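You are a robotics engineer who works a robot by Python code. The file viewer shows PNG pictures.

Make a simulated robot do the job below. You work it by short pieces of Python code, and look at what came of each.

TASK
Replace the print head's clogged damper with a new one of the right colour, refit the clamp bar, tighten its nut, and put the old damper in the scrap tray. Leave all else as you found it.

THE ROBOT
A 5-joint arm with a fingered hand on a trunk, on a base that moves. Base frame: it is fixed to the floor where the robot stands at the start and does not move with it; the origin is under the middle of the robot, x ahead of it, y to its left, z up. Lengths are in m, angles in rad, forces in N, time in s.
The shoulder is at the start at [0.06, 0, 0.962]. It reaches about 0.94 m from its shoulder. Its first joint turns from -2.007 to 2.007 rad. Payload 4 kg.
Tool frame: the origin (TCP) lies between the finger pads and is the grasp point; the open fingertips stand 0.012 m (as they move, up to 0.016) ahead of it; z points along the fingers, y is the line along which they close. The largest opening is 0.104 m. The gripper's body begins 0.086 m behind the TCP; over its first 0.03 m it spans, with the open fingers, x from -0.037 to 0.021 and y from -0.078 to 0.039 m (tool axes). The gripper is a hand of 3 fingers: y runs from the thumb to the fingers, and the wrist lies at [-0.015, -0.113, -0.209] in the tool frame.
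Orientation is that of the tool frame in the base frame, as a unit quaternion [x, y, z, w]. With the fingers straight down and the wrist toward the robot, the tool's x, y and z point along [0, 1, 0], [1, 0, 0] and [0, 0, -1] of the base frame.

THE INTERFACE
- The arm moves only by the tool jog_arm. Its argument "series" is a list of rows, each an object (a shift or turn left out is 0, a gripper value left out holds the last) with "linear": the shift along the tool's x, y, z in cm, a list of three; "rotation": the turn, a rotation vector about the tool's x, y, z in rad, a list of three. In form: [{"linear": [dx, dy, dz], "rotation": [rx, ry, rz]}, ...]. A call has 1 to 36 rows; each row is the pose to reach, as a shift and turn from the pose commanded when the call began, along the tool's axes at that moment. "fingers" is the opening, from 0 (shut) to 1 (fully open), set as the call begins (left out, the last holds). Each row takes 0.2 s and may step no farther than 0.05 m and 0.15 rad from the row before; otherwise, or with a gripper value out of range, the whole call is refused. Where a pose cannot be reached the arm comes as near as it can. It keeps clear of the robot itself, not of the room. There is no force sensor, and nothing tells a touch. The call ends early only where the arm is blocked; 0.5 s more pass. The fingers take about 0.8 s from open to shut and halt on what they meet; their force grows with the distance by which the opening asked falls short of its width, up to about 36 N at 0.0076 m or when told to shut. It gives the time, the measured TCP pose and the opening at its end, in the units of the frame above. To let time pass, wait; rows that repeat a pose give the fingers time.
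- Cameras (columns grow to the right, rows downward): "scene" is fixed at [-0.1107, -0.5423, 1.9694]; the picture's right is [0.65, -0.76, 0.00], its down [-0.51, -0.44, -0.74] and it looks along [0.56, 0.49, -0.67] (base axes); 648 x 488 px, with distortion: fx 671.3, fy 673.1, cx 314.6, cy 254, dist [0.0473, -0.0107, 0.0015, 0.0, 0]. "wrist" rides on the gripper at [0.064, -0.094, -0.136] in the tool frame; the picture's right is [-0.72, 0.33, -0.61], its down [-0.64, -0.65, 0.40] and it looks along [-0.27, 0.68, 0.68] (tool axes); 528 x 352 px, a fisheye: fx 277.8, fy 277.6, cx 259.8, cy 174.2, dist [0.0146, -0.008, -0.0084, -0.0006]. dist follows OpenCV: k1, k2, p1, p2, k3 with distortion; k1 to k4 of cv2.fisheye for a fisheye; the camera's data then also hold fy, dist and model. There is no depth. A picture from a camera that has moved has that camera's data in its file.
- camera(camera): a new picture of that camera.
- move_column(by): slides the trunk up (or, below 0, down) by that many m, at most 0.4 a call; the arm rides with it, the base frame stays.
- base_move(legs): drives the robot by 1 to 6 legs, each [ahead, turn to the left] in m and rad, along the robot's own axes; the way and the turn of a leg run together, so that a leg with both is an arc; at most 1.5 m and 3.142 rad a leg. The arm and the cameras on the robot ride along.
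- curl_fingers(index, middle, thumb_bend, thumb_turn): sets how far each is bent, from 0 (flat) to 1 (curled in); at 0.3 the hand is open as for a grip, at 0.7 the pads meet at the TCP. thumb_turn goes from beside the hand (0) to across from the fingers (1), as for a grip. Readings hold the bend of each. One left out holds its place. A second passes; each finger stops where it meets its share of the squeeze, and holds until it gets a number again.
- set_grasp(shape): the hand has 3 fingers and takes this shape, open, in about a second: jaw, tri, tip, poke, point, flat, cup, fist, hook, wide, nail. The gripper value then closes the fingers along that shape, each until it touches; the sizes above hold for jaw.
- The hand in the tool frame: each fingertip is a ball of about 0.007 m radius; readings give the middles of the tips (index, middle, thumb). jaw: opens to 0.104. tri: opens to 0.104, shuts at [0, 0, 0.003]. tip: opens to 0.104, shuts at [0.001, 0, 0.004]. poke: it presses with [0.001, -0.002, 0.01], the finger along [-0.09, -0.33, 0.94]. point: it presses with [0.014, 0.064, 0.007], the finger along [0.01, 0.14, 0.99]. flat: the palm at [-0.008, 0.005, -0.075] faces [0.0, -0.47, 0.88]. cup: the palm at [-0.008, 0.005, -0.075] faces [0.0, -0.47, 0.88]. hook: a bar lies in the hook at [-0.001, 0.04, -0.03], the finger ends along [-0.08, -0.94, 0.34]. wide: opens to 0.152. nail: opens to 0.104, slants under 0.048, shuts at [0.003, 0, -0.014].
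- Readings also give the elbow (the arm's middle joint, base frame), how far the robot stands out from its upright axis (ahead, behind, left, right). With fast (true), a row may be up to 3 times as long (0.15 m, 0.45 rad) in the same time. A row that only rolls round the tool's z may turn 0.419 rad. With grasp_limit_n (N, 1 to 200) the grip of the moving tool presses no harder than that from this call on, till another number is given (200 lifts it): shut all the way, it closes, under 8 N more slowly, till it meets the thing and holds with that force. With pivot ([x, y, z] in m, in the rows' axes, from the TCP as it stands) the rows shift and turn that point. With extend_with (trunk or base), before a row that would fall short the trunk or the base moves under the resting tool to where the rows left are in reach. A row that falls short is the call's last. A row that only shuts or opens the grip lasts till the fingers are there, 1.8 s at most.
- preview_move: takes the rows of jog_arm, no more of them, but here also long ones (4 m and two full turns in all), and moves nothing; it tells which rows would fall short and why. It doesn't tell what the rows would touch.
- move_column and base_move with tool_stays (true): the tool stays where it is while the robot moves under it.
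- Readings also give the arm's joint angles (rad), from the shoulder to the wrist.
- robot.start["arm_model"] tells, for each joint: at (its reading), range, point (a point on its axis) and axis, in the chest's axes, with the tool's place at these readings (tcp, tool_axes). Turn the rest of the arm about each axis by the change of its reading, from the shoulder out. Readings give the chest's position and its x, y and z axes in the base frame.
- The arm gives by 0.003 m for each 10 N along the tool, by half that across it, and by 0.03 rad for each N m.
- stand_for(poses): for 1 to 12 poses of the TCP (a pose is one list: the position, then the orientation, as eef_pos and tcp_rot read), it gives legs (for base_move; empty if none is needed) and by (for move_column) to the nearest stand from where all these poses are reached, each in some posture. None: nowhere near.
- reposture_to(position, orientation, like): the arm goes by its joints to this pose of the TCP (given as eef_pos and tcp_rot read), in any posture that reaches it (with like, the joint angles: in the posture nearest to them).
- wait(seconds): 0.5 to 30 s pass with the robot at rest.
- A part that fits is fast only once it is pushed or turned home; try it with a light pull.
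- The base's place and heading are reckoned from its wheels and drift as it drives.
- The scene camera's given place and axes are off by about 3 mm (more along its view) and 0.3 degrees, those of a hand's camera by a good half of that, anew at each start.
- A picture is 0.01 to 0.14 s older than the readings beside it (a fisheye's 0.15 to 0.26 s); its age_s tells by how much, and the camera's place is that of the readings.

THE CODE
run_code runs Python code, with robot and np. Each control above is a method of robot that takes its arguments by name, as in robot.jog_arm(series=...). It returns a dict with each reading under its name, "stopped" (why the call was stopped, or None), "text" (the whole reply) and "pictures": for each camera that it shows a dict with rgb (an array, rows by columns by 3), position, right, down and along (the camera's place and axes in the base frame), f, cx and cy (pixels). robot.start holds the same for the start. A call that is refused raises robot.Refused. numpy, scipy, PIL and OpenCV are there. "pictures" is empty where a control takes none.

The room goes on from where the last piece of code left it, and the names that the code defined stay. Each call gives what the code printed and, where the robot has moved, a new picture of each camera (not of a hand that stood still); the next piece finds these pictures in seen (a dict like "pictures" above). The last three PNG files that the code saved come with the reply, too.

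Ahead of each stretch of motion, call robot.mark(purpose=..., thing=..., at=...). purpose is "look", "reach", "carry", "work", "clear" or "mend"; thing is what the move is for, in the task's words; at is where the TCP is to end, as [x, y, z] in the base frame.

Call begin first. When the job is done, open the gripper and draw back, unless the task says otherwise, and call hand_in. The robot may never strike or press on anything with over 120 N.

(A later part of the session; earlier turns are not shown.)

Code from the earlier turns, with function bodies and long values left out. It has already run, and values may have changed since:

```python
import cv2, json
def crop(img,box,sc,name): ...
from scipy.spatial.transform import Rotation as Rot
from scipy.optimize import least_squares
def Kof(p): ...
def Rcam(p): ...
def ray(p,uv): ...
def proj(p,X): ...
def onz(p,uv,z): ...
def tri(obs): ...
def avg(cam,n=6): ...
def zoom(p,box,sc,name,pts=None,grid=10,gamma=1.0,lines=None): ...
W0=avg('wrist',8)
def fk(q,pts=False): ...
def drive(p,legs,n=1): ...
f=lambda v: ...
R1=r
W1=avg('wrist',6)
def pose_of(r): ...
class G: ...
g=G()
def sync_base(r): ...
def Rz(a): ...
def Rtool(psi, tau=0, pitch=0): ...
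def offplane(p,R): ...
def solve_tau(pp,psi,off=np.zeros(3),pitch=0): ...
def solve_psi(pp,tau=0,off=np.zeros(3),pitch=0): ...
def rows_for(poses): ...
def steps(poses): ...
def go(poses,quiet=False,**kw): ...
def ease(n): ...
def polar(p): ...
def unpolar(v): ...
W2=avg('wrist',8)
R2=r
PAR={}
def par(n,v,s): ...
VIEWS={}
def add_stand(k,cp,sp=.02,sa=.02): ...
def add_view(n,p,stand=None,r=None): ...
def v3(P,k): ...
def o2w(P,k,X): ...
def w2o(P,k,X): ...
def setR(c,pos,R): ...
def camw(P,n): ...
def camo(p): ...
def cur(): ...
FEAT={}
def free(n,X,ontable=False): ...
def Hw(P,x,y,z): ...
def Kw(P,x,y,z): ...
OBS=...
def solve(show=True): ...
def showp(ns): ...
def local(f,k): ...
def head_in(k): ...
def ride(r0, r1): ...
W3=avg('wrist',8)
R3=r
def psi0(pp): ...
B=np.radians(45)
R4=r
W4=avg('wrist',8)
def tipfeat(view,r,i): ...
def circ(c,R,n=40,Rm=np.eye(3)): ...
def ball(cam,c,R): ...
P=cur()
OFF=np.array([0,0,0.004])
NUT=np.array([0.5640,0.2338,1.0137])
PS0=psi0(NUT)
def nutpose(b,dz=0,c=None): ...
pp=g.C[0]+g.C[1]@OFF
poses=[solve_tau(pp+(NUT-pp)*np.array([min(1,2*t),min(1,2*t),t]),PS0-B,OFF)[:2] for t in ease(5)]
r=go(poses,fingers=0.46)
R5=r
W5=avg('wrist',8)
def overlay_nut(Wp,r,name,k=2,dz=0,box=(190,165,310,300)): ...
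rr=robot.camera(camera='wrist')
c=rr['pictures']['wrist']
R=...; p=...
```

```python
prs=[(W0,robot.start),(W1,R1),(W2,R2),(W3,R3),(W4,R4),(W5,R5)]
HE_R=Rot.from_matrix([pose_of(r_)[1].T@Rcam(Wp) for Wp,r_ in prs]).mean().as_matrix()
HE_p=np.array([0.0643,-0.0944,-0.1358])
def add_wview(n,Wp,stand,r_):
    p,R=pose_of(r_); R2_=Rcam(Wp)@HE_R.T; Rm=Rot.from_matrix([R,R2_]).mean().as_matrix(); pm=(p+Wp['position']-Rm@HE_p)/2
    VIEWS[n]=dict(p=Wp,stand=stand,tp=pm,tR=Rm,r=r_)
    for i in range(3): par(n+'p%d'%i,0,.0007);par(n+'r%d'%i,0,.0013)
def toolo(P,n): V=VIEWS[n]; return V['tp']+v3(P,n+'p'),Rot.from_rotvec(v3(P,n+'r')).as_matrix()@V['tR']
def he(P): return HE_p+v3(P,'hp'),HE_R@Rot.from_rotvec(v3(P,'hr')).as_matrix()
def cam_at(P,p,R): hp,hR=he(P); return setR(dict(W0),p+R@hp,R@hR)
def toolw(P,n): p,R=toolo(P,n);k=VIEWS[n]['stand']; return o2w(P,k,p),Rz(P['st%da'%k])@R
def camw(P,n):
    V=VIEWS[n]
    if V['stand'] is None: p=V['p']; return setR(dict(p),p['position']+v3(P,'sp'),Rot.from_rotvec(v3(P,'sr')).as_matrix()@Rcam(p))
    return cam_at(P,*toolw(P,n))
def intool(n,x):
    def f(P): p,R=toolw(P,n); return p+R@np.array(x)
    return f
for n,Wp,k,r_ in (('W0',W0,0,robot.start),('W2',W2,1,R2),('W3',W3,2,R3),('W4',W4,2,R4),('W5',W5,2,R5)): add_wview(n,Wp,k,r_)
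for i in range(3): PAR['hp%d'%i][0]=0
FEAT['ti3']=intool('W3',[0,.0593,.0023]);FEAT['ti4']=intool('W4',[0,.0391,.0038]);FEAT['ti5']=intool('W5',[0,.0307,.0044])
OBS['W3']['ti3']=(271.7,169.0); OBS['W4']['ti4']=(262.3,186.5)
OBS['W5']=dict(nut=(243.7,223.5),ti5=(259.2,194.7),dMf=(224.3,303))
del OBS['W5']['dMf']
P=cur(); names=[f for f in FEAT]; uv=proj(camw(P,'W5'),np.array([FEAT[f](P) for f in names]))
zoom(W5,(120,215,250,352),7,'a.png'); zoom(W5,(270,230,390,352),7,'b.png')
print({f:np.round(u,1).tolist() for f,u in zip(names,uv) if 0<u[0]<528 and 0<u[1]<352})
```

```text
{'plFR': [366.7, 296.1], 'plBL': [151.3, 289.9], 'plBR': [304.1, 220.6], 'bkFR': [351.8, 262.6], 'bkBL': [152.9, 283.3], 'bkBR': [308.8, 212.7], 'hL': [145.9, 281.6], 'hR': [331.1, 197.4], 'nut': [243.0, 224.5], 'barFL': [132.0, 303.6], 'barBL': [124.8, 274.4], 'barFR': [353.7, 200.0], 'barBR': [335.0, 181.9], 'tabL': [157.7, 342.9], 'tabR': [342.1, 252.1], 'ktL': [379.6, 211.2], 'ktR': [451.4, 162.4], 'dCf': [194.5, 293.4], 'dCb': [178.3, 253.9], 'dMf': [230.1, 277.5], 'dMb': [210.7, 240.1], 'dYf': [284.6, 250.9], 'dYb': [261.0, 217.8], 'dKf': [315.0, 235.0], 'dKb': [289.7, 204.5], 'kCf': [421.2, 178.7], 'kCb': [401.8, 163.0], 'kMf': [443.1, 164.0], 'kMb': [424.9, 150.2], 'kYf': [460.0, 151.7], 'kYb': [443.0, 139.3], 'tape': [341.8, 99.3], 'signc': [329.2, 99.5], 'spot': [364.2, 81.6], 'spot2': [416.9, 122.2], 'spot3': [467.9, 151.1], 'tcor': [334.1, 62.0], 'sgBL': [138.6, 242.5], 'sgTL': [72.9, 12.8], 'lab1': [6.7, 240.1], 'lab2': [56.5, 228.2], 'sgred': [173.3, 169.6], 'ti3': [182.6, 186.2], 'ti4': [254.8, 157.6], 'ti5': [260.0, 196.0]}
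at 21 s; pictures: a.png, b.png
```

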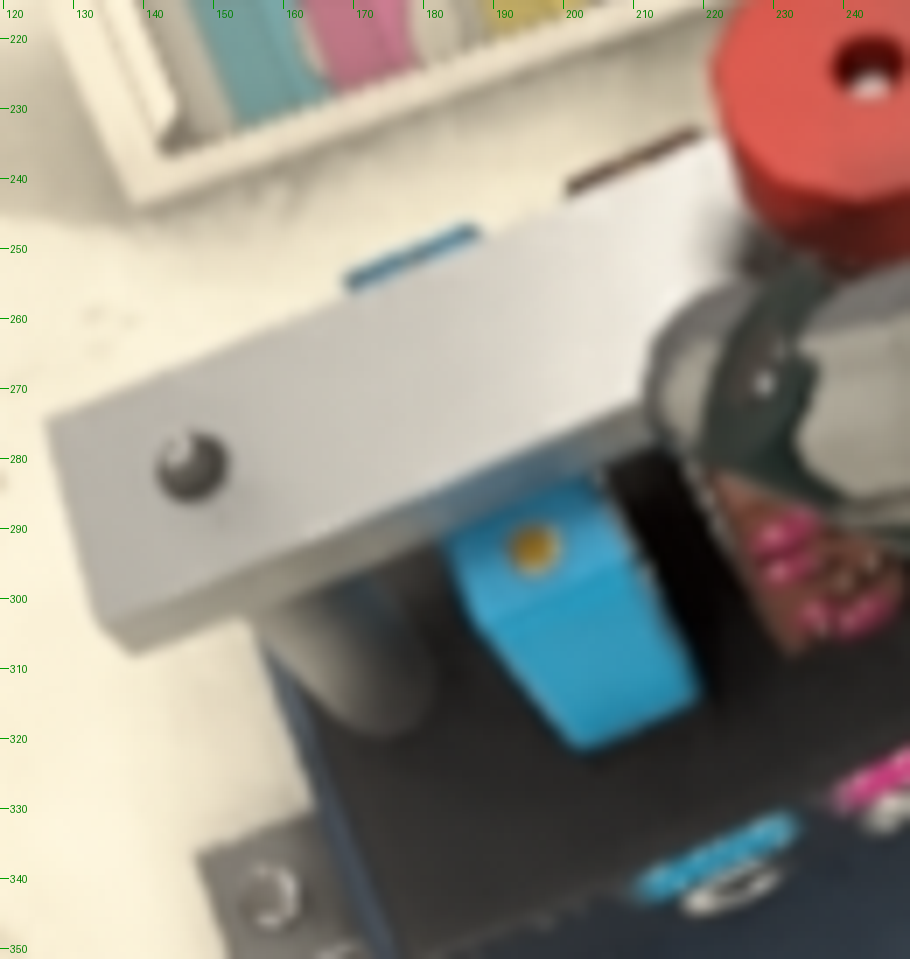

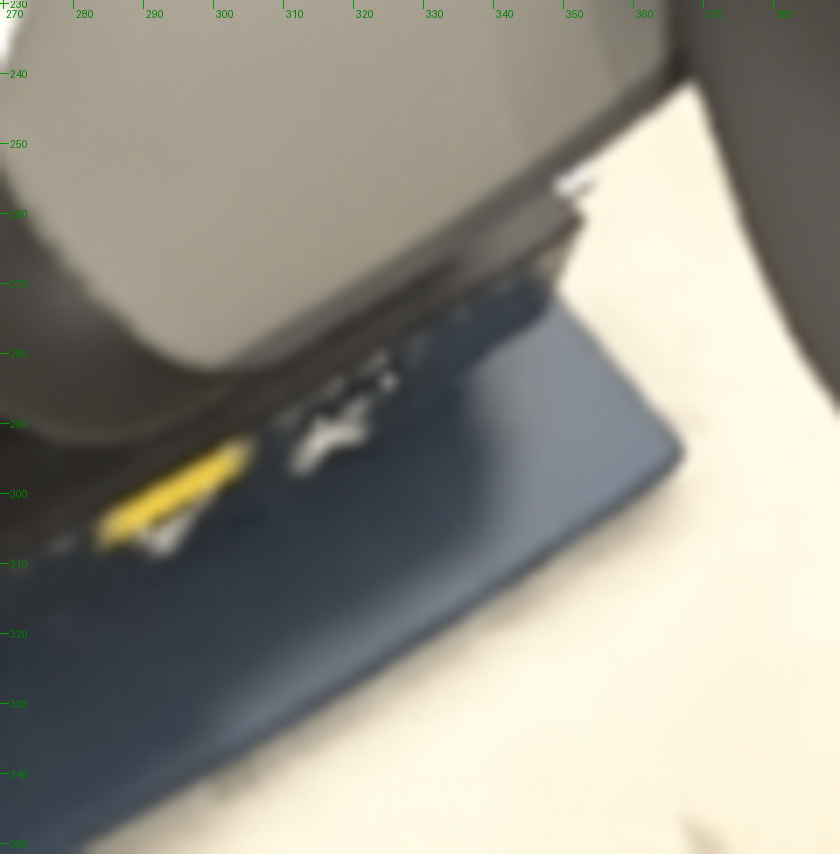

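```python
OBS['W5'].update(hL=(147,281.2),barBL=(125.7,274.3),barFL=(132.8,303),dCf=(195.6,292.6),tabL=(157.7,342.3),plFR=(368,294),bkFR=(353.5,260.7),sgBL=(138.3,244),sgred=(174.3,170.3))
solve(); showp([n for n in PAR if '_' not in n and n[0] not in 'Wk'])
print('nut',local(FEAT['nut'],2),head_in(2))
P=cur(); p,R=toolo(P,'W5'); print('pinch',p+R@OFF,'cmd',g.C[0]+g.C[1]@OFF)
```

```text
S rms 0.26 {'bkBR': [-0.0, -1.3]}
W0 rms 0.29 {}
W2 rms 0.43 {'sgTL': [1.8, 0.6]}
W3 rms 0.37 {}
W4 rms 0.82 {'barFL': [-1.1, 0.6], 'nut': [-0.3, -1.4], 'plFR': [1.8, -0.6], 'sgBL': [0.9, 0.6], 'bkFR': [1.7, -1.1], 'lab1': [1.0, 1.2], 'sgTL': [-0.7, 0.9]}
W5 rms 0.51 {'plFR': [-0.7, 0.9], 'sgBL': [0.6, -1.3]}
sp0=-0.0013(0.0026)  sp1=-0.0027(0.0026)  sp2=-0.0012(0.0027)  sr0=-0.0025(0.0022)  sr1=-0.0024(0.0020)  sr2=-0.0034(0.0030)  hp0=-0.0010(0.0007)  hp1=-0.0010(0.0012)  hp2=-0.0012(0.0012)  hr0=-0.0028(0.0021)  hr1=0.0058(0.0019)  hr2=-0.0023(0.0022)  zt=0.8833(0.0019)  Hx=0.5608(0.0030)  Hy=0.2426(0.0033)  Ha=-0.0844(0.0043)  Kx=0.5558(0.0025)  Ky=-0.0473(0.0027)  Ka=-0.0906(0.0065)  plx0=-0.0587(0.0006)  plx1=0.0601(0.0009)  ply=0.0988(0.0005)  plz=0.0055(0.0008)  bkx0=-0.0341(0.0006)  bkx1=0.0343(0.0010)  bky=0.0834(0.0006)  bkz=0.0581(0.0010)  hy=0.0735(0.0005)  barz=0.1184(0.0009)  barx=0.0117(0.0002)  bary=0.0871(0.0005)  nutz=0.1350(0.0009)  dy1=0.0209(0.0004)  dy2=0.0467(0.0004)  bx=0.0171(0.0003)  dz=0.1094(0.0009)  taby=0.1114(0.0006)  tabx=0.0005(0.0007)  st0x=0.0007(0.0019)  st0y=0.0012(0.0019)  st0a=0.0004(0.0019)  st1x=-0.0039(0.0029)  st1y=-0.0008(0.0046)  st1a=0.0148(0.0043)  st2x=-0.0029(0.0028)  st2y=-0.0040(0.0043)  st2a=0.0216(0.0041)
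nut (array([0.5637, 0.2338, 1.0184]), array([0.0013, 0.0009, 0.0016])) (array([0.5637, 0.2338, 0.8833]), np.float64(-0.10600407808692766))
pinch [0.564  0.2344 1.0143] cmd [0.564  0.2338 1.0137]
at 21 s; pictures: none, as the robot has not moved
```

```python
def stroke(b0,b1,z0=0,z1=0,c=None,step=0.142):
    bs=np.linspace(b0,b1,121); Rs=[nutpose(b,0,c)[1] for b in bs]
    s=np.r_[0,np.cumsum([Rot.from_matrix(a.T@b).magnitude() for a,b in zip(Rs,Rs[1:])])]
    n=int(np.ceil(s[-1]/step+0.7)); w=np.ones(n); w[0]=w[-1]=0.65; u=np.cumsum(w)/w.sum()*s[-1]
    return [nutpose(b,z0+(z1-z0)*(b-b0)/(b1-b0),c) for b in np.interp(u,s,bs)]
poses=[g.C]+stroke(-B,B); print(len(poses),steps(poses))
pv=robot.preview_move(series=rows_for(poses)); print(pv['text'])
if 'every row is in reach' in pv['text']:
    robot.mark(purpose='work',thing='nut: unscrew',at=poses[-1][0].tolist())
    r=go(poses,fingers=0,grasp_limit_n=20); R6=r; W6=avg('wrist',6)
    zoom(W6,(170,150,330,310),6,'a.png')
```

```text
18 (np.float64(0.0004767376391183509), 0.13401592678644636)
every row is in reach
fingertips at the last pose, as now bent (base frame): [[0.589, 0.252, 1.014], [0.545, 0.253, 1.058], [0.538, 0.215, 1.015]]
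t 25.7 pos [0.5626 0.2342 1.0201] err mm [ 0.1903 -1.7214  3.4049] rot err [ 0.003  -0.0005 -0.0056] open 0.0221 q [1.55, 0.126, 0.0, 1.857, 0.0, 0.23, -0.969] tips [[0.0048, 0.0182, 0.0046], [-0.0089, -0.0028, -0.0594], [0.004, -0.0195, 0.0028]]
at 26 s; pictures: scene, wrist, a.png
```

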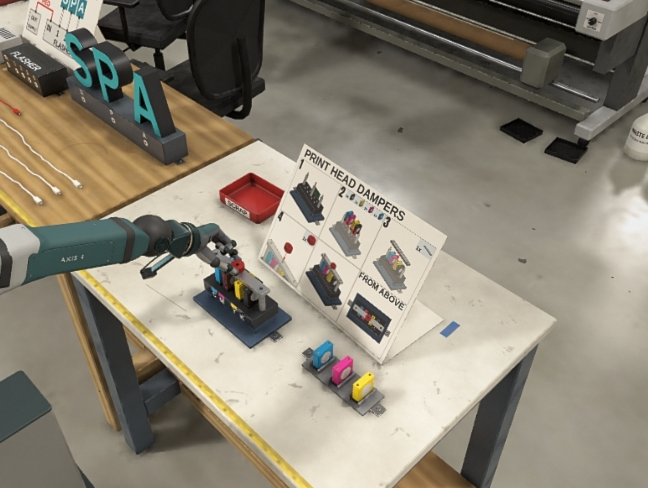

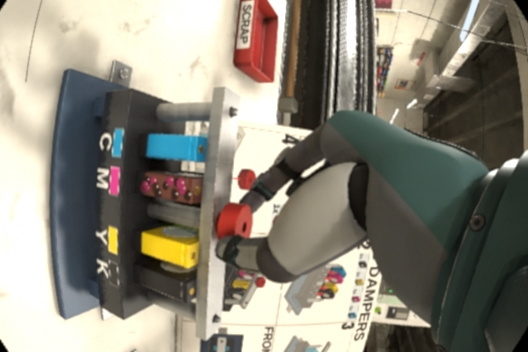

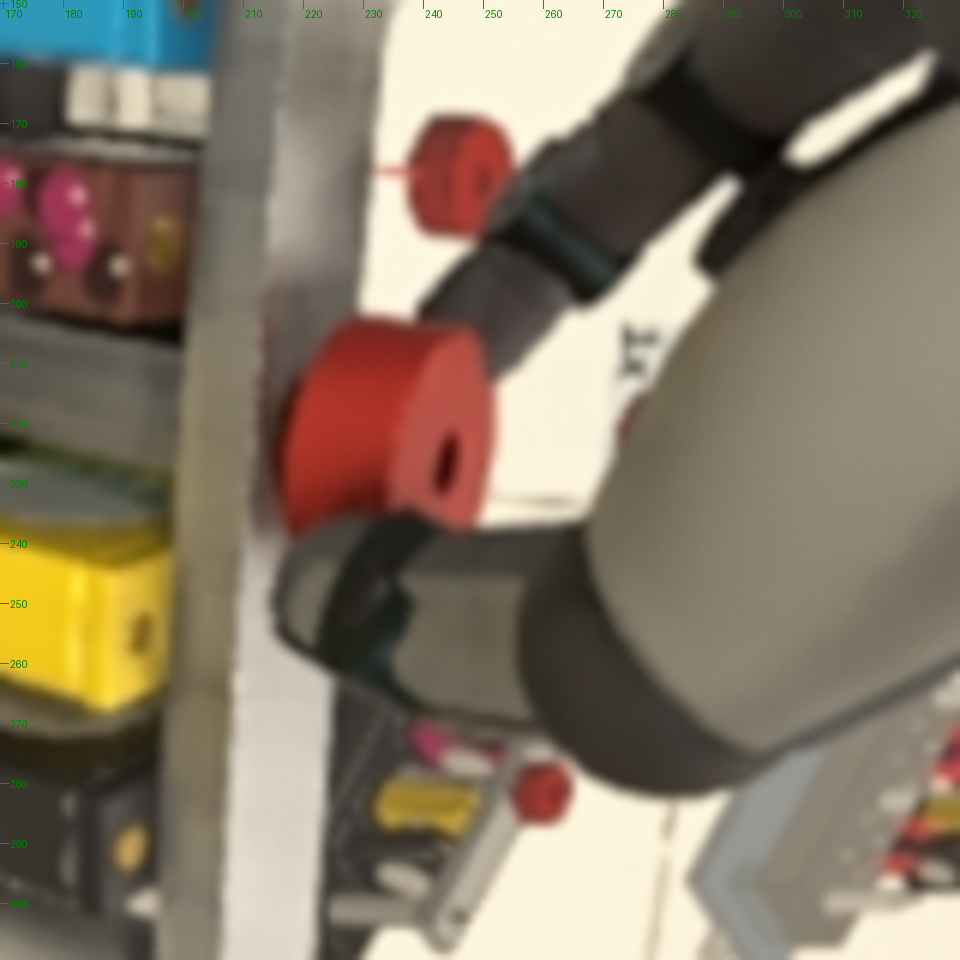

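```python
add_wview('W6',W6,2,R6)
P=cur(); names=[f for f in FEAT]; uv=proj(camw(P,'W6'),np.array([FEAT[f](P) for f in names]))
print({f:np.round(u,1).tolist() for f,u in zip(names,uv) if 0<u[0]<300 and 0<u[1]<352})
zoom(W6,(45,50,255,210),5,'a.png',gamma=.8); zoom(W6,(45,200,255,352),5,'b.png',gamma=.8)
print(R6['text'])
```

```text
{'plFL': [71.4, 63.9], 'plFR': [59.5, 314.8], 'plBL': [164.4, 99.6], 'plBR': [147.7, 279.9], 'bkFL': [135.6, 86.3], 'bkFR': [120.3, 316.8], 'bkBL': [189.6, 108.3], 'bkBR': [172.2, 290.0], 'hL': [234.1, 112.1], 'hR': [211.9, 317.3], 'nut': [243.6, 226.5], 'barFL': [229.5, 87.4], 'barBL': [243.5, 97.4], 'barFR': [203.1, 339.0], 'barBR': [217.8, 325.3], 'tabL': [125.4, 70.8], 'tabR': [107.7, 306.2], 'dCf': [204.0, 148.0], 'dCb': [227.8, 153.1], 'dMf': [199.1, 189.6], 'dMb': [223.6, 188.3], 'dYf': [193.1, 254.0], 'dYb': [217.6, 243.5], 'dKf': [190.7, 289.8], 'dKb': [214.6, 275.0], 'signc': [220.7, 342.9], 'scr2': [29.6, 74.1], 'stain': [131.9, 23.7], 'sgBL': [197.5, 114.0], 'lab1': [258.1, 2.7], 'lab2': [239.6, 50.8], 'sgred': [245.1, 180.2], 'ti4': [289.1, 259.9], 'ti5': [245.7, 249.5]}
time_s: 25.7
eef_pos: [0.5626, 0.2342, 1.0201]
tcp_rot: [0.421, 0.835, -0.158, 0.316]
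opening: 0.0221
shape: tip
bend: [0.61, 1.0, 0.61, 0.99]
fingertips: [[0.0048, 0.0182, 0.0046], [-0.0089, -0.0028, -0.0594], [0.004, -0.0195, 0.0028]]
joint angles: [1.55, 0.126, 0.0, 1.857, 0.0, 0.23, -0.969]
elbow: [0.0541, 0.2972, 1.2959]
joints allow a turn about the tool's z of: [0.0, 0.0]
trunk travel left (down, up): [-0.475, 0.515]
robot x, y, heading: [-0.0214, 0.2452, 1.469]
stands out: [0.286, 0.286, 0.326, 0.615]
chest position: [-0.0282, 0.2419, 0.9632]
chest axes: [[0.1015, 0.9948, 0.0002], [-0.9948, 0.1015, -0.0001], [-0.0001, -0.0001, 1.0]]
at 26 s; pictures: a.png, b.png
```

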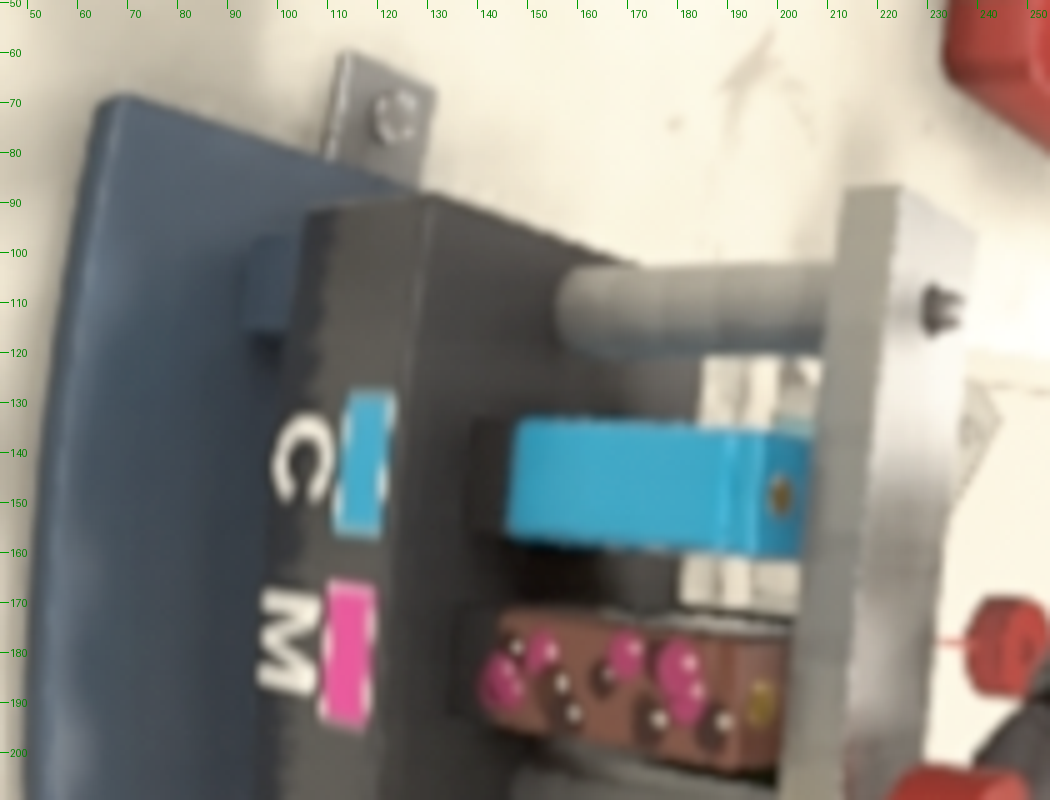

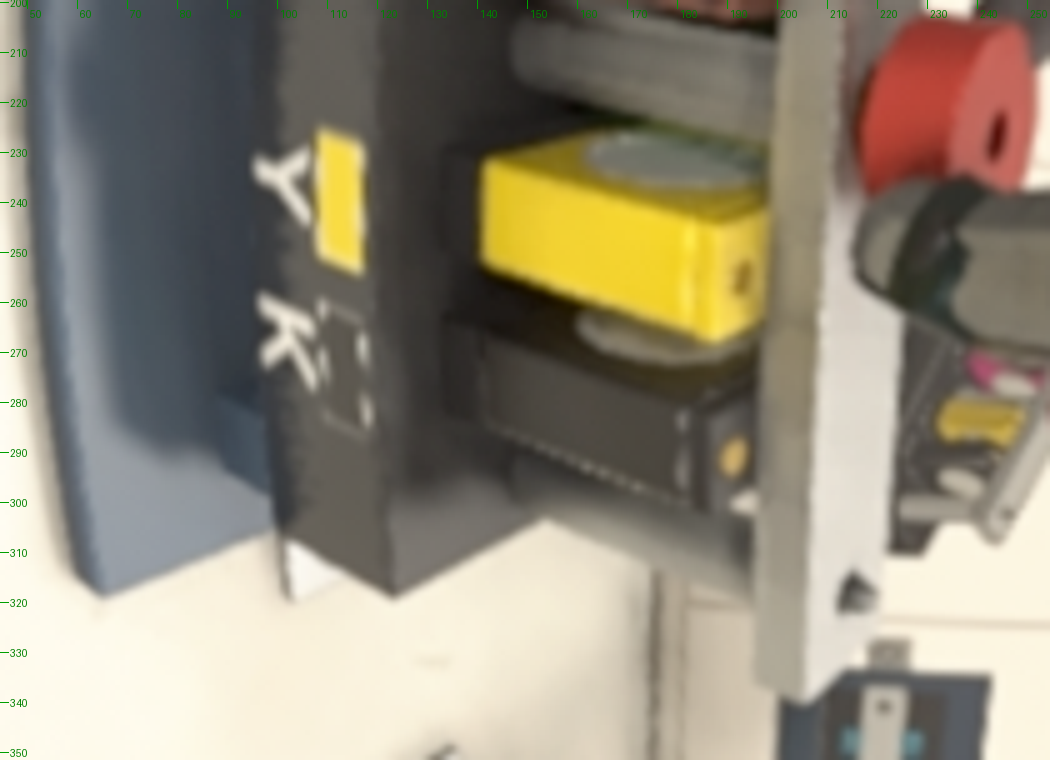

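```python
OBS['W6']=dict(plFL=(66.5,68),plFR=(63.5,319.5),bkFL=(130.5,87.8),bkFR=(123,319.3),hL=(231.3,111.6),hR=(214.3,318),barFL=(224.7,86.3),barBL=(240.3,96.3),barFR=(205.3,340),tabL=(123.8,73),dCf=(200.8,148.6),dMf=(196.7,190.3),dYf=(192.8,255.2),dKf=(191.2,290.7),sgred=(246.3,178.8),nut1=(244,227),barFLb=(213.3,87.3),barFRb=(195.7,336.7))
par('nutz1',.136,.1); par('bart',.008,.01)
FEAT['nut1']=lambda P:Hw(P,0,0,P['nutz1'])
FEAT['barFLb']=lambda P:Hw(P,-P['barx'],P['bary'],P['barz']-P['bart']);FEAT['barFRb']=lambda P:Hw(P,-P['barx'],-P['bary'],P['barz']-P['bart'])
for v in ('W4','W5','W6'):
    for i in range(3): PAR[v+'r%d'%i][2]=.02; PAR[v+'p%d'%i][2]=.002
solve(); showp([n for n in PAR if '_' not in n and n[0] not in 'k'])
print('nut',local(FEAT['nut'],2),head_in(2))
P=cur()
for v in ('W5','W6'):
    p,R=toolo(P,v); n=local(FEAT['nut'],2)[0]; print(v,'tcp',p,[1000*Rz(-head_in(2)[1])@(p+R@np.array(t)-n) for t in np.array(VIEWS[v]['r']['fingertips'])[[0,2]]])
```

```text
S rms 0.25 {'bkBR': [0.1, -1.1]}
W0 rms 0.31 {}
W2 rms 0.33 {}
W3 rms 0.33 {}
W4 rms 0.28 {}
W5 rms 0.31 {}
W6 rms 0.34 {'tabL': [-1.4, 0.0]}
sp0=-0.0003(0.0026)  sp1=-0.0022(0.0026)  sp2=-0.0005(0.0027)  sr0=-0.0027(0.0022)  sr1=-0.0013(0.0020)  sr2=-0.0029(0.0030)  hp0=-0.0014(0.0007)  hp1=-0.0006(0.0011)  hp2=-0.0015(0.0011)  hr0=-0.0025(0.0023)  hr1=0.0021(0.0022)  hr2=-0.0011(0.0023)  zt=0.8827(0.0018)  Hx=0.5606(0.0030)  Hy=0.2435(0.0033)  Ha=-0.0848(0.0042)  Kx=0.5555(0.0025)  Ky=-0.0462(0.0027)  Ka=-0.0890(0.0065)  plx0=-0.0592(0.0006)  plx1=0.0597(0.0009)  ply=0.0991(0.0005)  plz=0.0059(0.0008)  bkx0=-0.0342(0.0006)  bkx1=0.0342(0.0009)  bky=0.0838(0.0005)  bkz=0.0579(0.0009)  hy=0.0736(0.0004)  barz=0.1186(0.0008)  barx=0.0118(0.0002)  bary=0.0872(0.0005)  nutz=0.1351(0.0009)  dy1=0.0209(0.0002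)  dy2=0.0467(0.0003)  bx=0.0171(0.0002)  dz=0.1093(0.0008)  taby=0.1117(0.0006)  tabx=0.0009(0.0007)  st0x=0.0002(0.0019)  st0y=0.0010(0.0019)  st0a=0.0001(0.0019)  st1x=-0.0043(0.0030)  st1y=-0.0007(0.0046)  st1a=0.0158(0.0043)  W0p0=0.0000(0.0007)  W0r0=0.0002(0.0013)  W0p1=0.0001(0.0007)  W0r1=0.0002(0.0013)  W0p2=-0.0001(0.0007)  W0r2=-0.0002(0.0013)  W2p0=-0.0000(0.0007)  W2r0=-0.0002(0.0012)  W2p1=-0.0000(0.0007)  W2r1=-0.0001(0.0012)  W2p2=0.0002(0.0006)  W2r2=0.0001(0.0013)  st2x=-0.0030(0.0029)  st2y=-0.0012(0.0045)  st2a=0.0167(0.0046)  W3p0=-0.0000(0.0006)  W3r0=-0.0003(0.0012)  W3p1=-0.0005(0.0006)  W3r1=0.0001(0.0012)  W3p2=-0.0001(0.0006)  W3r2=0.0000(0.0013)  W4p0=-0.0014(0.0008)  W4r0=-0.0122(0.0035)  W4p1=0.0016(0.0008)  W4r1=0.0172(0.0035)  W4p2=0.0012(0.0008)  W4r2=0.0081(0.0036)  W5p0=0.0004(0.0008)  W5r0=-0.0017(0.0039)  W5p1=0.0023(0.0007)  W5r1=-0.0003(0.0040)  W5p2=-0.0007(0.0008)  W5r2=-0.0017(0.0041)  W6p0=0.0011(0.0009)  W6r0=0.0205(0.0030)  W6p1=0.0005(0.0008)  W6r1=0.0097(0.0047)  W6p2=-0.0005(0.0010)  W6r2=-0.0148(0.0043)  nutz1=0.1358(0.0009)  bart=0.0084(0.0004)
nut (array([0.5636, 0.2348, 1.0178]), array([0.0014, 0.0009, 0.0015])) (array([0.5636, 0.2348, 0.8827]), np.float64(-0.10149968984915983))
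W5 tcp [0.5613 0.2339 1.0166] [array([ 20.9592, -21.5088,  -4.2003]), array([-21.4415,  23.8652,  -3.0686])]
W6 tcp [0.5641 0.2353 1.0203] [array([13.699 , 13.2189, -4.0612]), array([-14.8937, -11.3763,  -2.4195])]
at 26 s; pictures: none, as the robot has not moved
```

```python
Wn=avg('wrist',4); print(Wn['age_s'],Wn['position'],W6['position'])
def gray(p): return cv2.cvtColor(p['rgb'],cv2.COLOR_RGB2GRAY).astype(np.float32)
def track(A,Bp,pts,win=15):
    p0=np.array(pts,np.float32).reshape(-1,1,2)
    p1,st,er=cv2.calcOpticalFlowPyrLK(gray(A).astype(np.uint8),gray(Bp).astype(np.uint8),p0,None,winSize=(win,win),maxLevel=2,criteria=(3,50,0.001))
    return p1.reshape(-1,2)
pts=np.array([OBS['W6'][k] for k in ('plFL','hL','hR','dCf','bkFR','nut1')])
print(track(W6,Wn,pts)-pts)
print(track(W6,seen['wrist'],pts)-pts)
print(R6['pictures'].keys(), track(W6,R6['pictures']['wrist'],pts)-pts if R6['pictures'] else None)
```

```text
0.184 [0.4053 0.2899 1.0807] [0.4053 0.2899 1.0807]
[[ 0.0332  0.1129]
 [-0.0326  0.0006]
 [-0.0184  0.0081]
 [ 0.057   0.0532]
 [-0.0205 -0.0688]
 [-0.0592  0.0384]]
[[ 0.1559  0.3553]
 [-0.1231 -0.0139]
 [-0.0629 -0.0002]
 [ 0.1888  0.1451]
 [-0.0737 -0.2354]
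 [-0.1819  0.0804]]
dict_keys([]) None
at 26 s; pictures: none, as the robot has not moved
```

```python
r=go([g.C],fingers=0.42); R7=r; W7=avg('wrist',6)
zoom(W7,(170,150,330,310),6,'a.png')
print(track(W6,W7,pts)-pts)
```

```text
t 27.2 pos [0.5617 0.2361 1.0158] err mm [-0.7097  0.1786 -0.8951] rot err [ 0.0064  0.0078 -0.0035] open 0.0445 q [1.548, 0.124, 0.0, 1.864, 0.0, 0.229, -0.969] tips [[0.0013, 0.0288, 0.0037], [-0.009, -0.0043, -0.0486], [0.0002, -0.0296, 0.0032]]
[[ 6.3202 -4.5168]
 [ 8.0086  0.7772]
 [ 2.2303  0.8892]
 [ 7.4673  3.8967]
 [ 1.1907 -0.6456]
 [ 5.1087  1.298 ]]
at 27 s; pictures: scene, wrist, a.png
```

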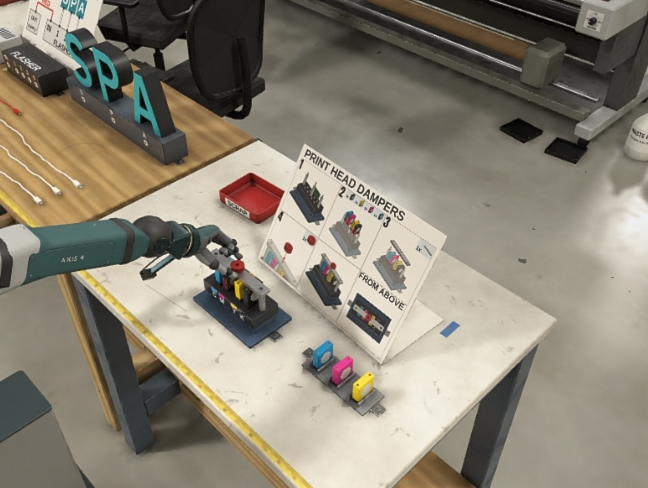

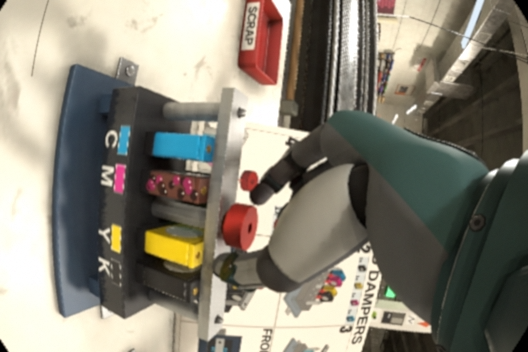

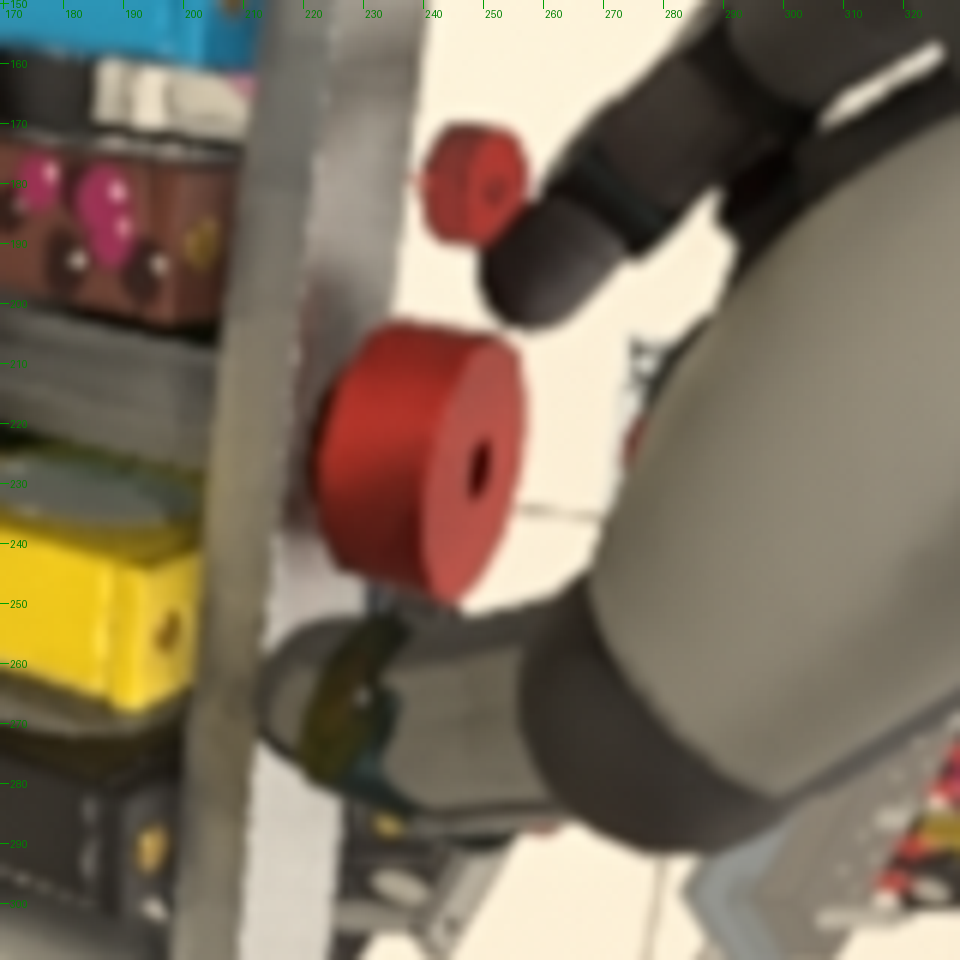

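```python
add_wview('W7',W7,2,R7)
ks=[k for k in OBS['W6']]; uv=track(W6,W7,[OBS['W6'][k] for k in ks],13)
OBS['W7']={k:tuple(u) for k,u in zip(ks,uv)}; OBS['W7']['nut1']=(249.3,227.7)
FEAT['ti7']=intool('W7',[0.0003,.0288,.004]); OBS['W7']['ti7']=(257.7,195.7)
for i in range(3): PAR['W7r%d'%i][2]=.002
solve(); showp([n for n in PAR if '_' not in n and n[0] not in 'k'])
print('nut',local(FEAT['nut'],2),head_in(2))
P=cur(); c=camw(P,'W7')
zoom(W7,(205,190,275,260),13,'a.png',lines=[proj(c,circ(Hw(P,0,0,P['nutz1']-z),.0143)) for z in (0,.012)]+[proj(c,circ(Hw(P,0,0,P['nutz1']),.0028))]+[proj(c,[Hw(P,sx*P['barx'],y,P['barz']) for y in np.linspace(-.03,.03,9)]) for sx in (-1,1)])
```

```text
S rms 0.27 {'bkBR': [0.1, -1.0]}
W0 rms 0.32 {}
W2 rms 0.35 {}
W3 rms 0.37 {'ti3': [0.6, -1.0]}
W4 rms 0.29 {}
W5 rms 0.31 {}
W6 rms 0.34 {'barFRb': [-0.7, -0.8]}
W7 rms 0.96 {'bkFL': [1.8, 0.7], 'barBL': [-0.7, -1.0], 'barFR': [2.7, -0.4], 'tabL': [-1.1, 0.3], 'dCf': [-0.3, -3.5], 'barFRb': [2.3, 1.1]}
sp0=-0.0002(0.0026)  sp1=-0.0025(0.0025)  sp2=-0.0005(0.0027)  sr0=-0.0022(0.0021)  sr1=-0.0007(0.0019)  sr2=-0.0027(0.0030)  hp0=-0.0015(0.0006)  hp1=-0.0007(0.0009)  hp2=-0.0015(0.0010)  hr0=-0.0031(0.0022)  hr1=0.0015(0.0021)  hr2=-0.0022(0.0020)  zt=0.8826(0.0013)  Hx=0.5604(0.0028)  Hy=0.2440(0.0032)  Ha=-0.0845(0.0041)  Kx=0.5549(0.0024)  Ky=-0.0459(0.0027)  Ka=-0.0889(0.0064)  plx0=-0.0596(0.0005)  plx1=0.0594(0.0008)  ply=0.0993(0.0004)  plz=0.0057(0.0008)  bkx0=-0.0344(0.0005)  bkx1=0.0341(0.0009)  bky=0.0840(0.0005)  bkz=0.0573(0.0008)  hy=0.0737(0.0004)  barz=0.1182(0.0008)  barx=0.0119(0.0002)  bary=0.0873(0.0004)  nutz=0.1348(0.0009)  dy1=0.0210(0.0002)  dy2=0.0466(0.0003)  bx=0.0171(0.0002)  dz=0.1088(0.0008)  taby=0.1119(0.0006)  tabx=0.0008(0.0006)  st0x=0.0002(0.0019)  st0y=0.0011(0.0019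)  st0a=0.0000(0.0019)  st1x=-0.0046(0.0029)  st1y=0.0008(0.0043)  st1a=0.0148(0.0042)  W0p0=0.0000(0.0007)  W0r0=0.0002(0.0013)  W0p1=0.0001(0.0007)  W0r1=0.0002(0.0013)  W0p2=-0.0001(0.0007)  W0r2=-0.0003(0.0013)  W2p0=-0.0000(0.0007)  W2r0=-0.0002(0.0012)  W2p1=0.0000(0.0007)  W2r1=-0.0001(0.0012)  W2p2=0.0001(0.0005)  W2r2=0.0001(0.0013)  st2x=-0.0032(0.0028)  st2y=0.0002(0.0041)  st2a=0.0152(0.0043)  W3p0=-0.0001(0.0006)  W3r0=-0.0002(0.0012)  W3p1=-0.0003(0.0005)  W3r1=0.0001(0.0012)  W3p2=-0.0001(0.0006)  W3r2=0.0002(0.0012)  W4p0=-0.0015(0.0007)  W4r0=-0.0120(0.0034)  W4p1=0.0015(0.0007)  W4r1=0.0179(0.0035)  W4p2=0.0011(0.0008)  W4r2=0.0083(0.0034)  W5p0=0.0003(0.0007)  W5r0=-0.0011(0.0037)  W5p1=0.0022(0.0006)  W5r1=-0.0000(0.0040)  W5p2=-0.0008(0.0007)  W5r2=-0.0018(0.0038)  W6p0=0.0008(0.0006)  W6r0=0.0218(0.0027)  W6p1=0.0008(0.0005)  W6r1=0.0098(0.0040)  W6p2=-0.0011(0.0006)  W6r2=-0.0130(0.0036)  nutz1=0.1354(0.0008)  bart=0.0091(0.0004)  W7p0=0.0002(0.0006)  W7r0=-0.0005(0.0016)  W7p1=-0.0002(0.0005)  W7r1=0.0001(0.0018)  W7p2=0.0002(0.0006)  W7r2=-0.0004(0.0018)
nut (array([0.5635, 0.2348, 1.0173]), array([0.0011, 0.0006, 0.001 ])) (array([0.5635, 0.2348, 0.8826]), np.float64(-0.09976501528731199))
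at 27 s; pictures: a.png
```

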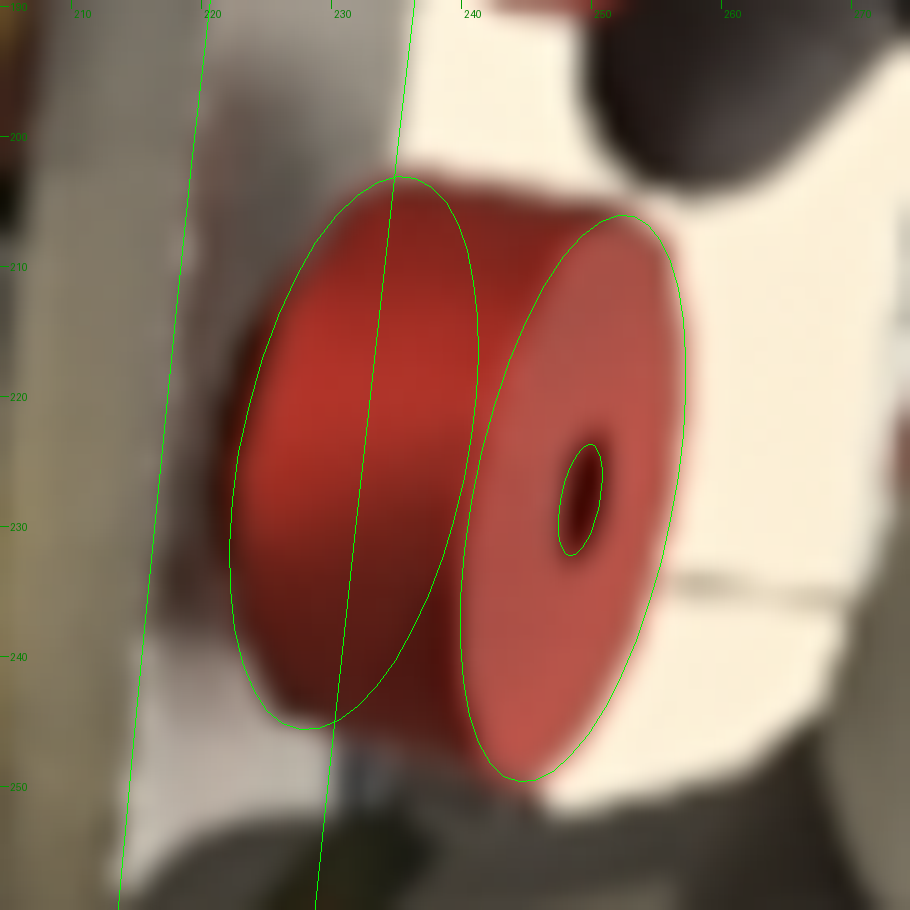

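```python
for k in ('bkFL','barFR','dCf','barFRb','barBL'): del OBS['W7'][k]
solve(False)
NUT=np.array([0.5636,0.2344,1.0125])
def settle(poses,k=0.25):
    # split the last step so that the move eases out
    a=poses[-2] if len(poses)>1 else g.C; b=poses[-1]
    m=(b[0]+(a[0]-b[0])*k, b[1]@Rot.from_rotvec(k*Rot.from_matrix(b[1].T@a[1]).as_rotvec()).as_matrix())
    return list(poses[:-1])+[m,b]
def meanpose(Wp,r_):
    p,R=pose_of(r_); Rm=Rot.from_matrix([R,Rcam(Wp)@HE_R.T]).mean().as_matrix(); return (p+Wp['position']-Rm@HE_p)/2,Rm
def pnp(obs,p,R,k,sp=.003,sr=.015,show=True):
    P=cur(); X=w2o(P,k,np.array([FEAT[f](P) for f in obs])); U=np.array(list(obs.values()))
    def res(v):
        e=(proj(cam_at(P,p+v[:3],Rot.from_rotvec(v[3:]).as_matrix()@R),X)-U)/.4; m=np.linalg.norm(e,axis=1)[:,None]
        return np.r_[(e/(1+(m/1.5)**2)**.4).ravel(),v[:3]/sp,v[3:]/sr]
    v=least_squares(res,np.zeros(6),x_scale=.003).x; p2,R2_=p+v[:3],Rot.from_rotvec(v[3:]).as_matrix()@R
    e=proj(cam_at(P,p2,R2_),X)-U
    if show: print('pnp corr mm',1000*v[:3],'rad',v[3:],'median px %.2f'%np.median(np.linalg.norm(e,axis=1)),{f:np.round(x,1).tolist() for f,x in zip(obs,e) if np.linalg.norm(x)>1.2})
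    return p2,R2_
def lk(A,Bp,p0,p1,win=11,lv=1):
    a=np.array(p0,np.float32).reshape(-1,1,2); b=np.array(p1,np.float32).reshape(-1,1,2).copy()
    q,_,_=cv2.calcOpticalFlowPyrLK(gray(A).astype(np.uint8),gray(Bp).astype(np.uint8),a,b,winSize=(win,win),maxLevel=lv,criteria=(3,50,0.001),flags=cv2.OPTFLOW_USE_INITIAL_FLOW)
    return q.reshape(-1,2)
def locate(Wp,r_,ref,feats,k=2,show=True):
    P=cur(); p,R=meanpose(Wp,r_); p_,R_=p,R; X=w2o(P,k,np.array([FEAT[f](P) for f in feats])); u0=proj(camw(P,ref),np.array([FEAT[f](P) for f in feats]))
    for it,lv in enumerate((2,0,0)):
        u=lk(VIEWS[ref]['p'],Wp,u0,proj(cam_at(P,p_,R_),X),11,lv); p_,R_=pnp(dict(zip(feats,u)),p,R,k,show=show and it==2)
    return p_,R_
SIDE=['plFL','plFR','bkFL','bkFR','hL','hR','barFL','barFR','tabL','dCf','dMf','dYf','dKf','barFLb']
def nut_height(Wp,r_,name='a.png',k=2):
    P=cur(); p,R=locate(Wp,r_,'W7',SIDE,k); c=cam_at(P,p,R); n=w2o(P,k,FEAT['nut'](P))
    # dark hole in the red top
    a=Wp['rgb'].astype(float); best=None
    for dz in np.arange(-.002,.02,.0001):
        u=proj(c,n+[0,0,dz]); 
        val=cv2.getRectSubPix(a[...,0].astype(np.float32),(1,5),tuple(u)).mean()-0.5*(cv2.getRectSubPix(a[...,0].astype(np.float32),(1,5),tuple(u+[3.5,0])).mean()+cv2.getRectSubPix(a[...,0].astype(np.float32),(1,5),tuple(u-[3.5,0])).mean())
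        red=cv2.getRectSubPix((a[...,0]-a[...,1]).astype(np.float32),(9,5),tuple(u)).mean()
        if red>50 and (best is None or val<best[0]): best=(val,dz)
    dz=best[1]; zoom(Wp,(195,180,285,270),9,name,lines=[proj(c,circ(n+[0,0,dz-z],.0147)) for z in (0,.012)])
    print('nut rise mm %.2f'%(1000*dz)); return dz
nut_height(W7,R7); nut_height(W6,R6)
poses=stroke(B,-B,0.001,0.0); robot.mark(purpose='work',thing='nut: unscrew',at=poses[-1][0].tolist())
r=go(poses); R8=r; W8=avg('wrist',4)
poses=[g.C]+settle(stroke(-B,B,0,0.0005)); r=go(poses,fingers=0,grasp_limit_n=9); R9=r; W9=avg('wrist',4)
nut_height(W9,R9); zoom(W8,(190,165,310,300),7,'b.png')
```

```text
pnp corr mm [ 0.1791 -0.3075  0.1447] rad [ 0.0003 -0.0001 -0.0004] median px 0.00 {}
nut rise mm 0.70
pnp corr mm [ 0.723   0.9074 -0.8115] rad [ 0.0221  0.0105 -0.0129] median px 0.27 {'bkFL': [-1.8, -0.2], 'dCf': [0.3, 4.6]}
nut rise mm 0.70
t 31.0 pos [0.5617 0.2322 1.015 ] err mm [ 0.3205 -0.5354 -0.3807] rot err [0.0009 0.0021 0.0004] open 0.0445 q [1.653, 0.096, 0.0, 1.983, 0.0, 0.11, 1.012] tips [[0.0013, 0.0288, 0.0037], [-0.009, -0.0043, -0.0486], [0.0002, -0.0296, 0.0032]]
t 36.3 pos [0.562  0.2369 1.0168] err mm [-0.0125  0.3823  0.8008] rot err [-0.0003  0.0033  0.0001] open 0.0257 q [1.546, 0.126, 0.0, 1.866, 0.0, 0.223, -0.972] tips [[-0.0008, 0.0186, 0.0035], [-0.0084, -0.0032, -0.0594], [0.0002, -0.0204, 0.0029]]
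pnp corr mm [ 0.0309 -0.8952 -0.7494] rad [ 0.0041  0.0013 -0.0008] median px 0.19 {'dCf': [0.7, 2.2]}
nut rise mm 0.70
at 36 s; pictures: scene, wrist, a.png, b.png
```

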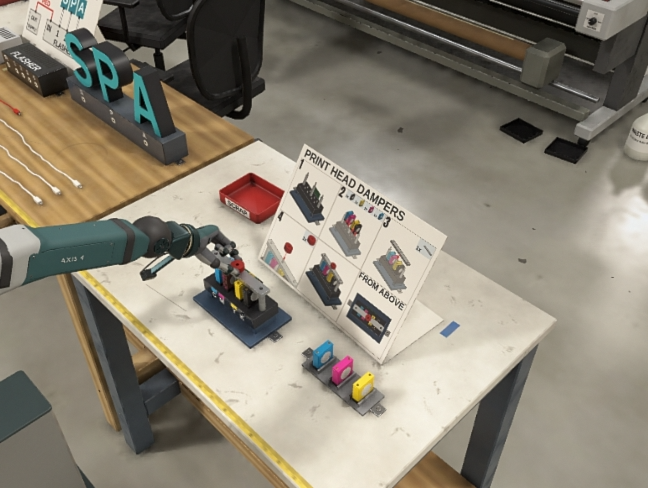

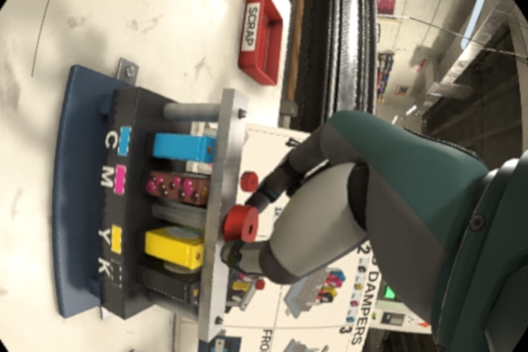

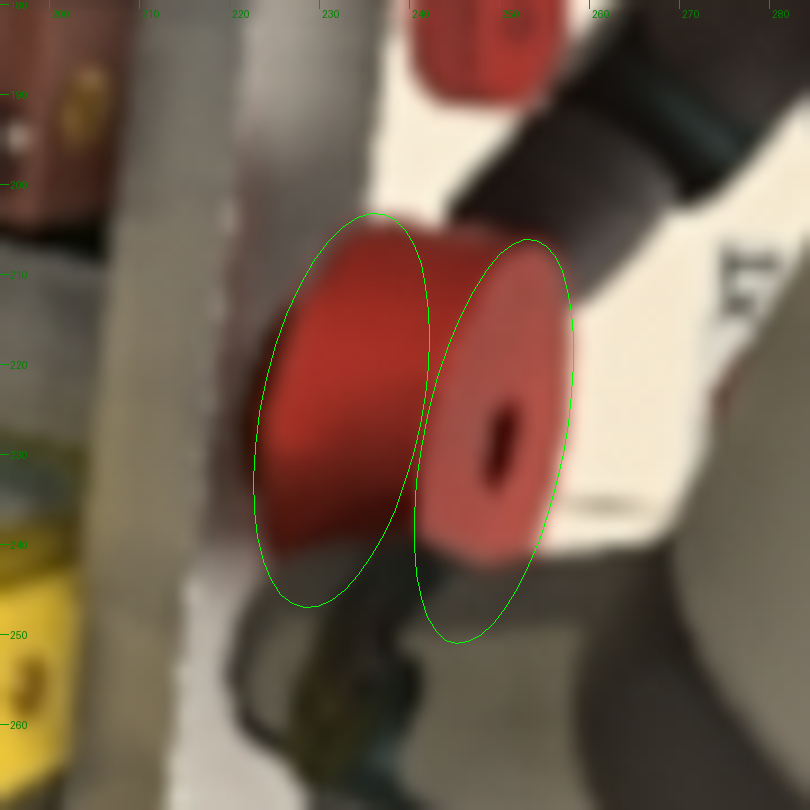

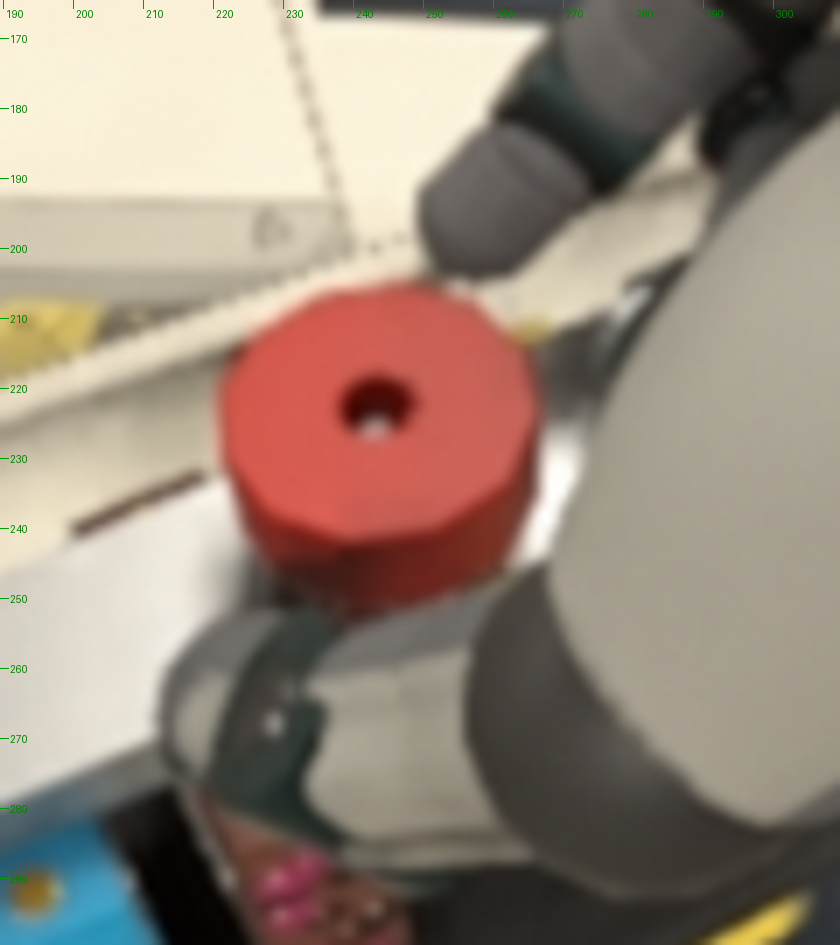

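```python
def hole_uv(Wp,u,hw=(3.2,6.0)):
    a=Wp['rgb'][...,0].astype(np.float32); u=np.array(u,float)
    for i in range(6):
        gx,gy=np.meshgrid(np.linspace(-hw[0],hw[0],25),np.linspace(-hw[1],hw[1],25))
        v=cv2.remap(a,(gx+u[0]).astype(np.float32),(gy+u[1]).astype(np.float32),cv2.INTER_CUBIC)
        w=np.clip(np.percentile(v,80)-v-15,0,None); u=u+[(w*gx).sum()/w.sum(),(w*gy).sum()/w.sum()]
    return u
_nh=nut_height
def nut_height(Wp,r_,name='a.png',k=2):
    dz=_nh(Wp,r_,name,k); P=cur(); p,R=locate(Wp,r_,'W7',SIDE,k,False); c=cam_at(P,p,R); n=w2o(P,k,FEAT['nut'](P))
    u=hole_uv(Wp,proj(c,n+[0,0,dz])); s=least_squares(lambda v:proj(c,n+[0,0,v[0]])-u,[dz]); print('  fine rise %.2f mm'%(1000*s.x[0]),s.fun); return s.x[0]
for Wp,r_ in ((W6,R6),(W7,R7),(W9,R9)): nut_height(Wp,r_)
ptsT=np.array([OBS['W5'][k] for k in ('hL','dCf','bkFR','nut')]); print(track(W5,W8,ptsT,15)-ptsT)
zoom(W5,(215,198,273,256),14,'a.png'); zoom(W8,(214,197,272,255),14,'b.png')
```

```text
pnp corr mm [ 0.723   0.9074 -0.8115] rad [ 0.0221  0.0105 -0.0129] median px 0.27 {'bkFL': [-1.8, -0.2], 'dCf': [0.3, 4.6]}
nut rise mm 0.70
  fine rise 0.61 mm [ 0.0734 -0.4011]
pnp corr mm [ 0.1791 -0.3075  0.1447] rad [ 0.0003 -0.0001 -0.0004] median px 0.00 {}
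nut rise mm 0.70
  fine rise 0.70 mm [ 0.0159 -0.0798]
pnp corr mm [ 0.0309 -0.8952 -0.7494] rad [ 0.0041  0.0013 -0.0008] median px 0.19 {'dCf': [0.7, 2.2]}
nut rise mm 0.70
  fine rise 0.82 mm [ 0.0322 -0.1615]
[[-1.5142 -1.2842]
 [-1.1541 -0.3587]
 [ 0.0352  0.0201]
 [-0.4487 -0.9395]]
at 36 s; pictures: a.png, b.png
```

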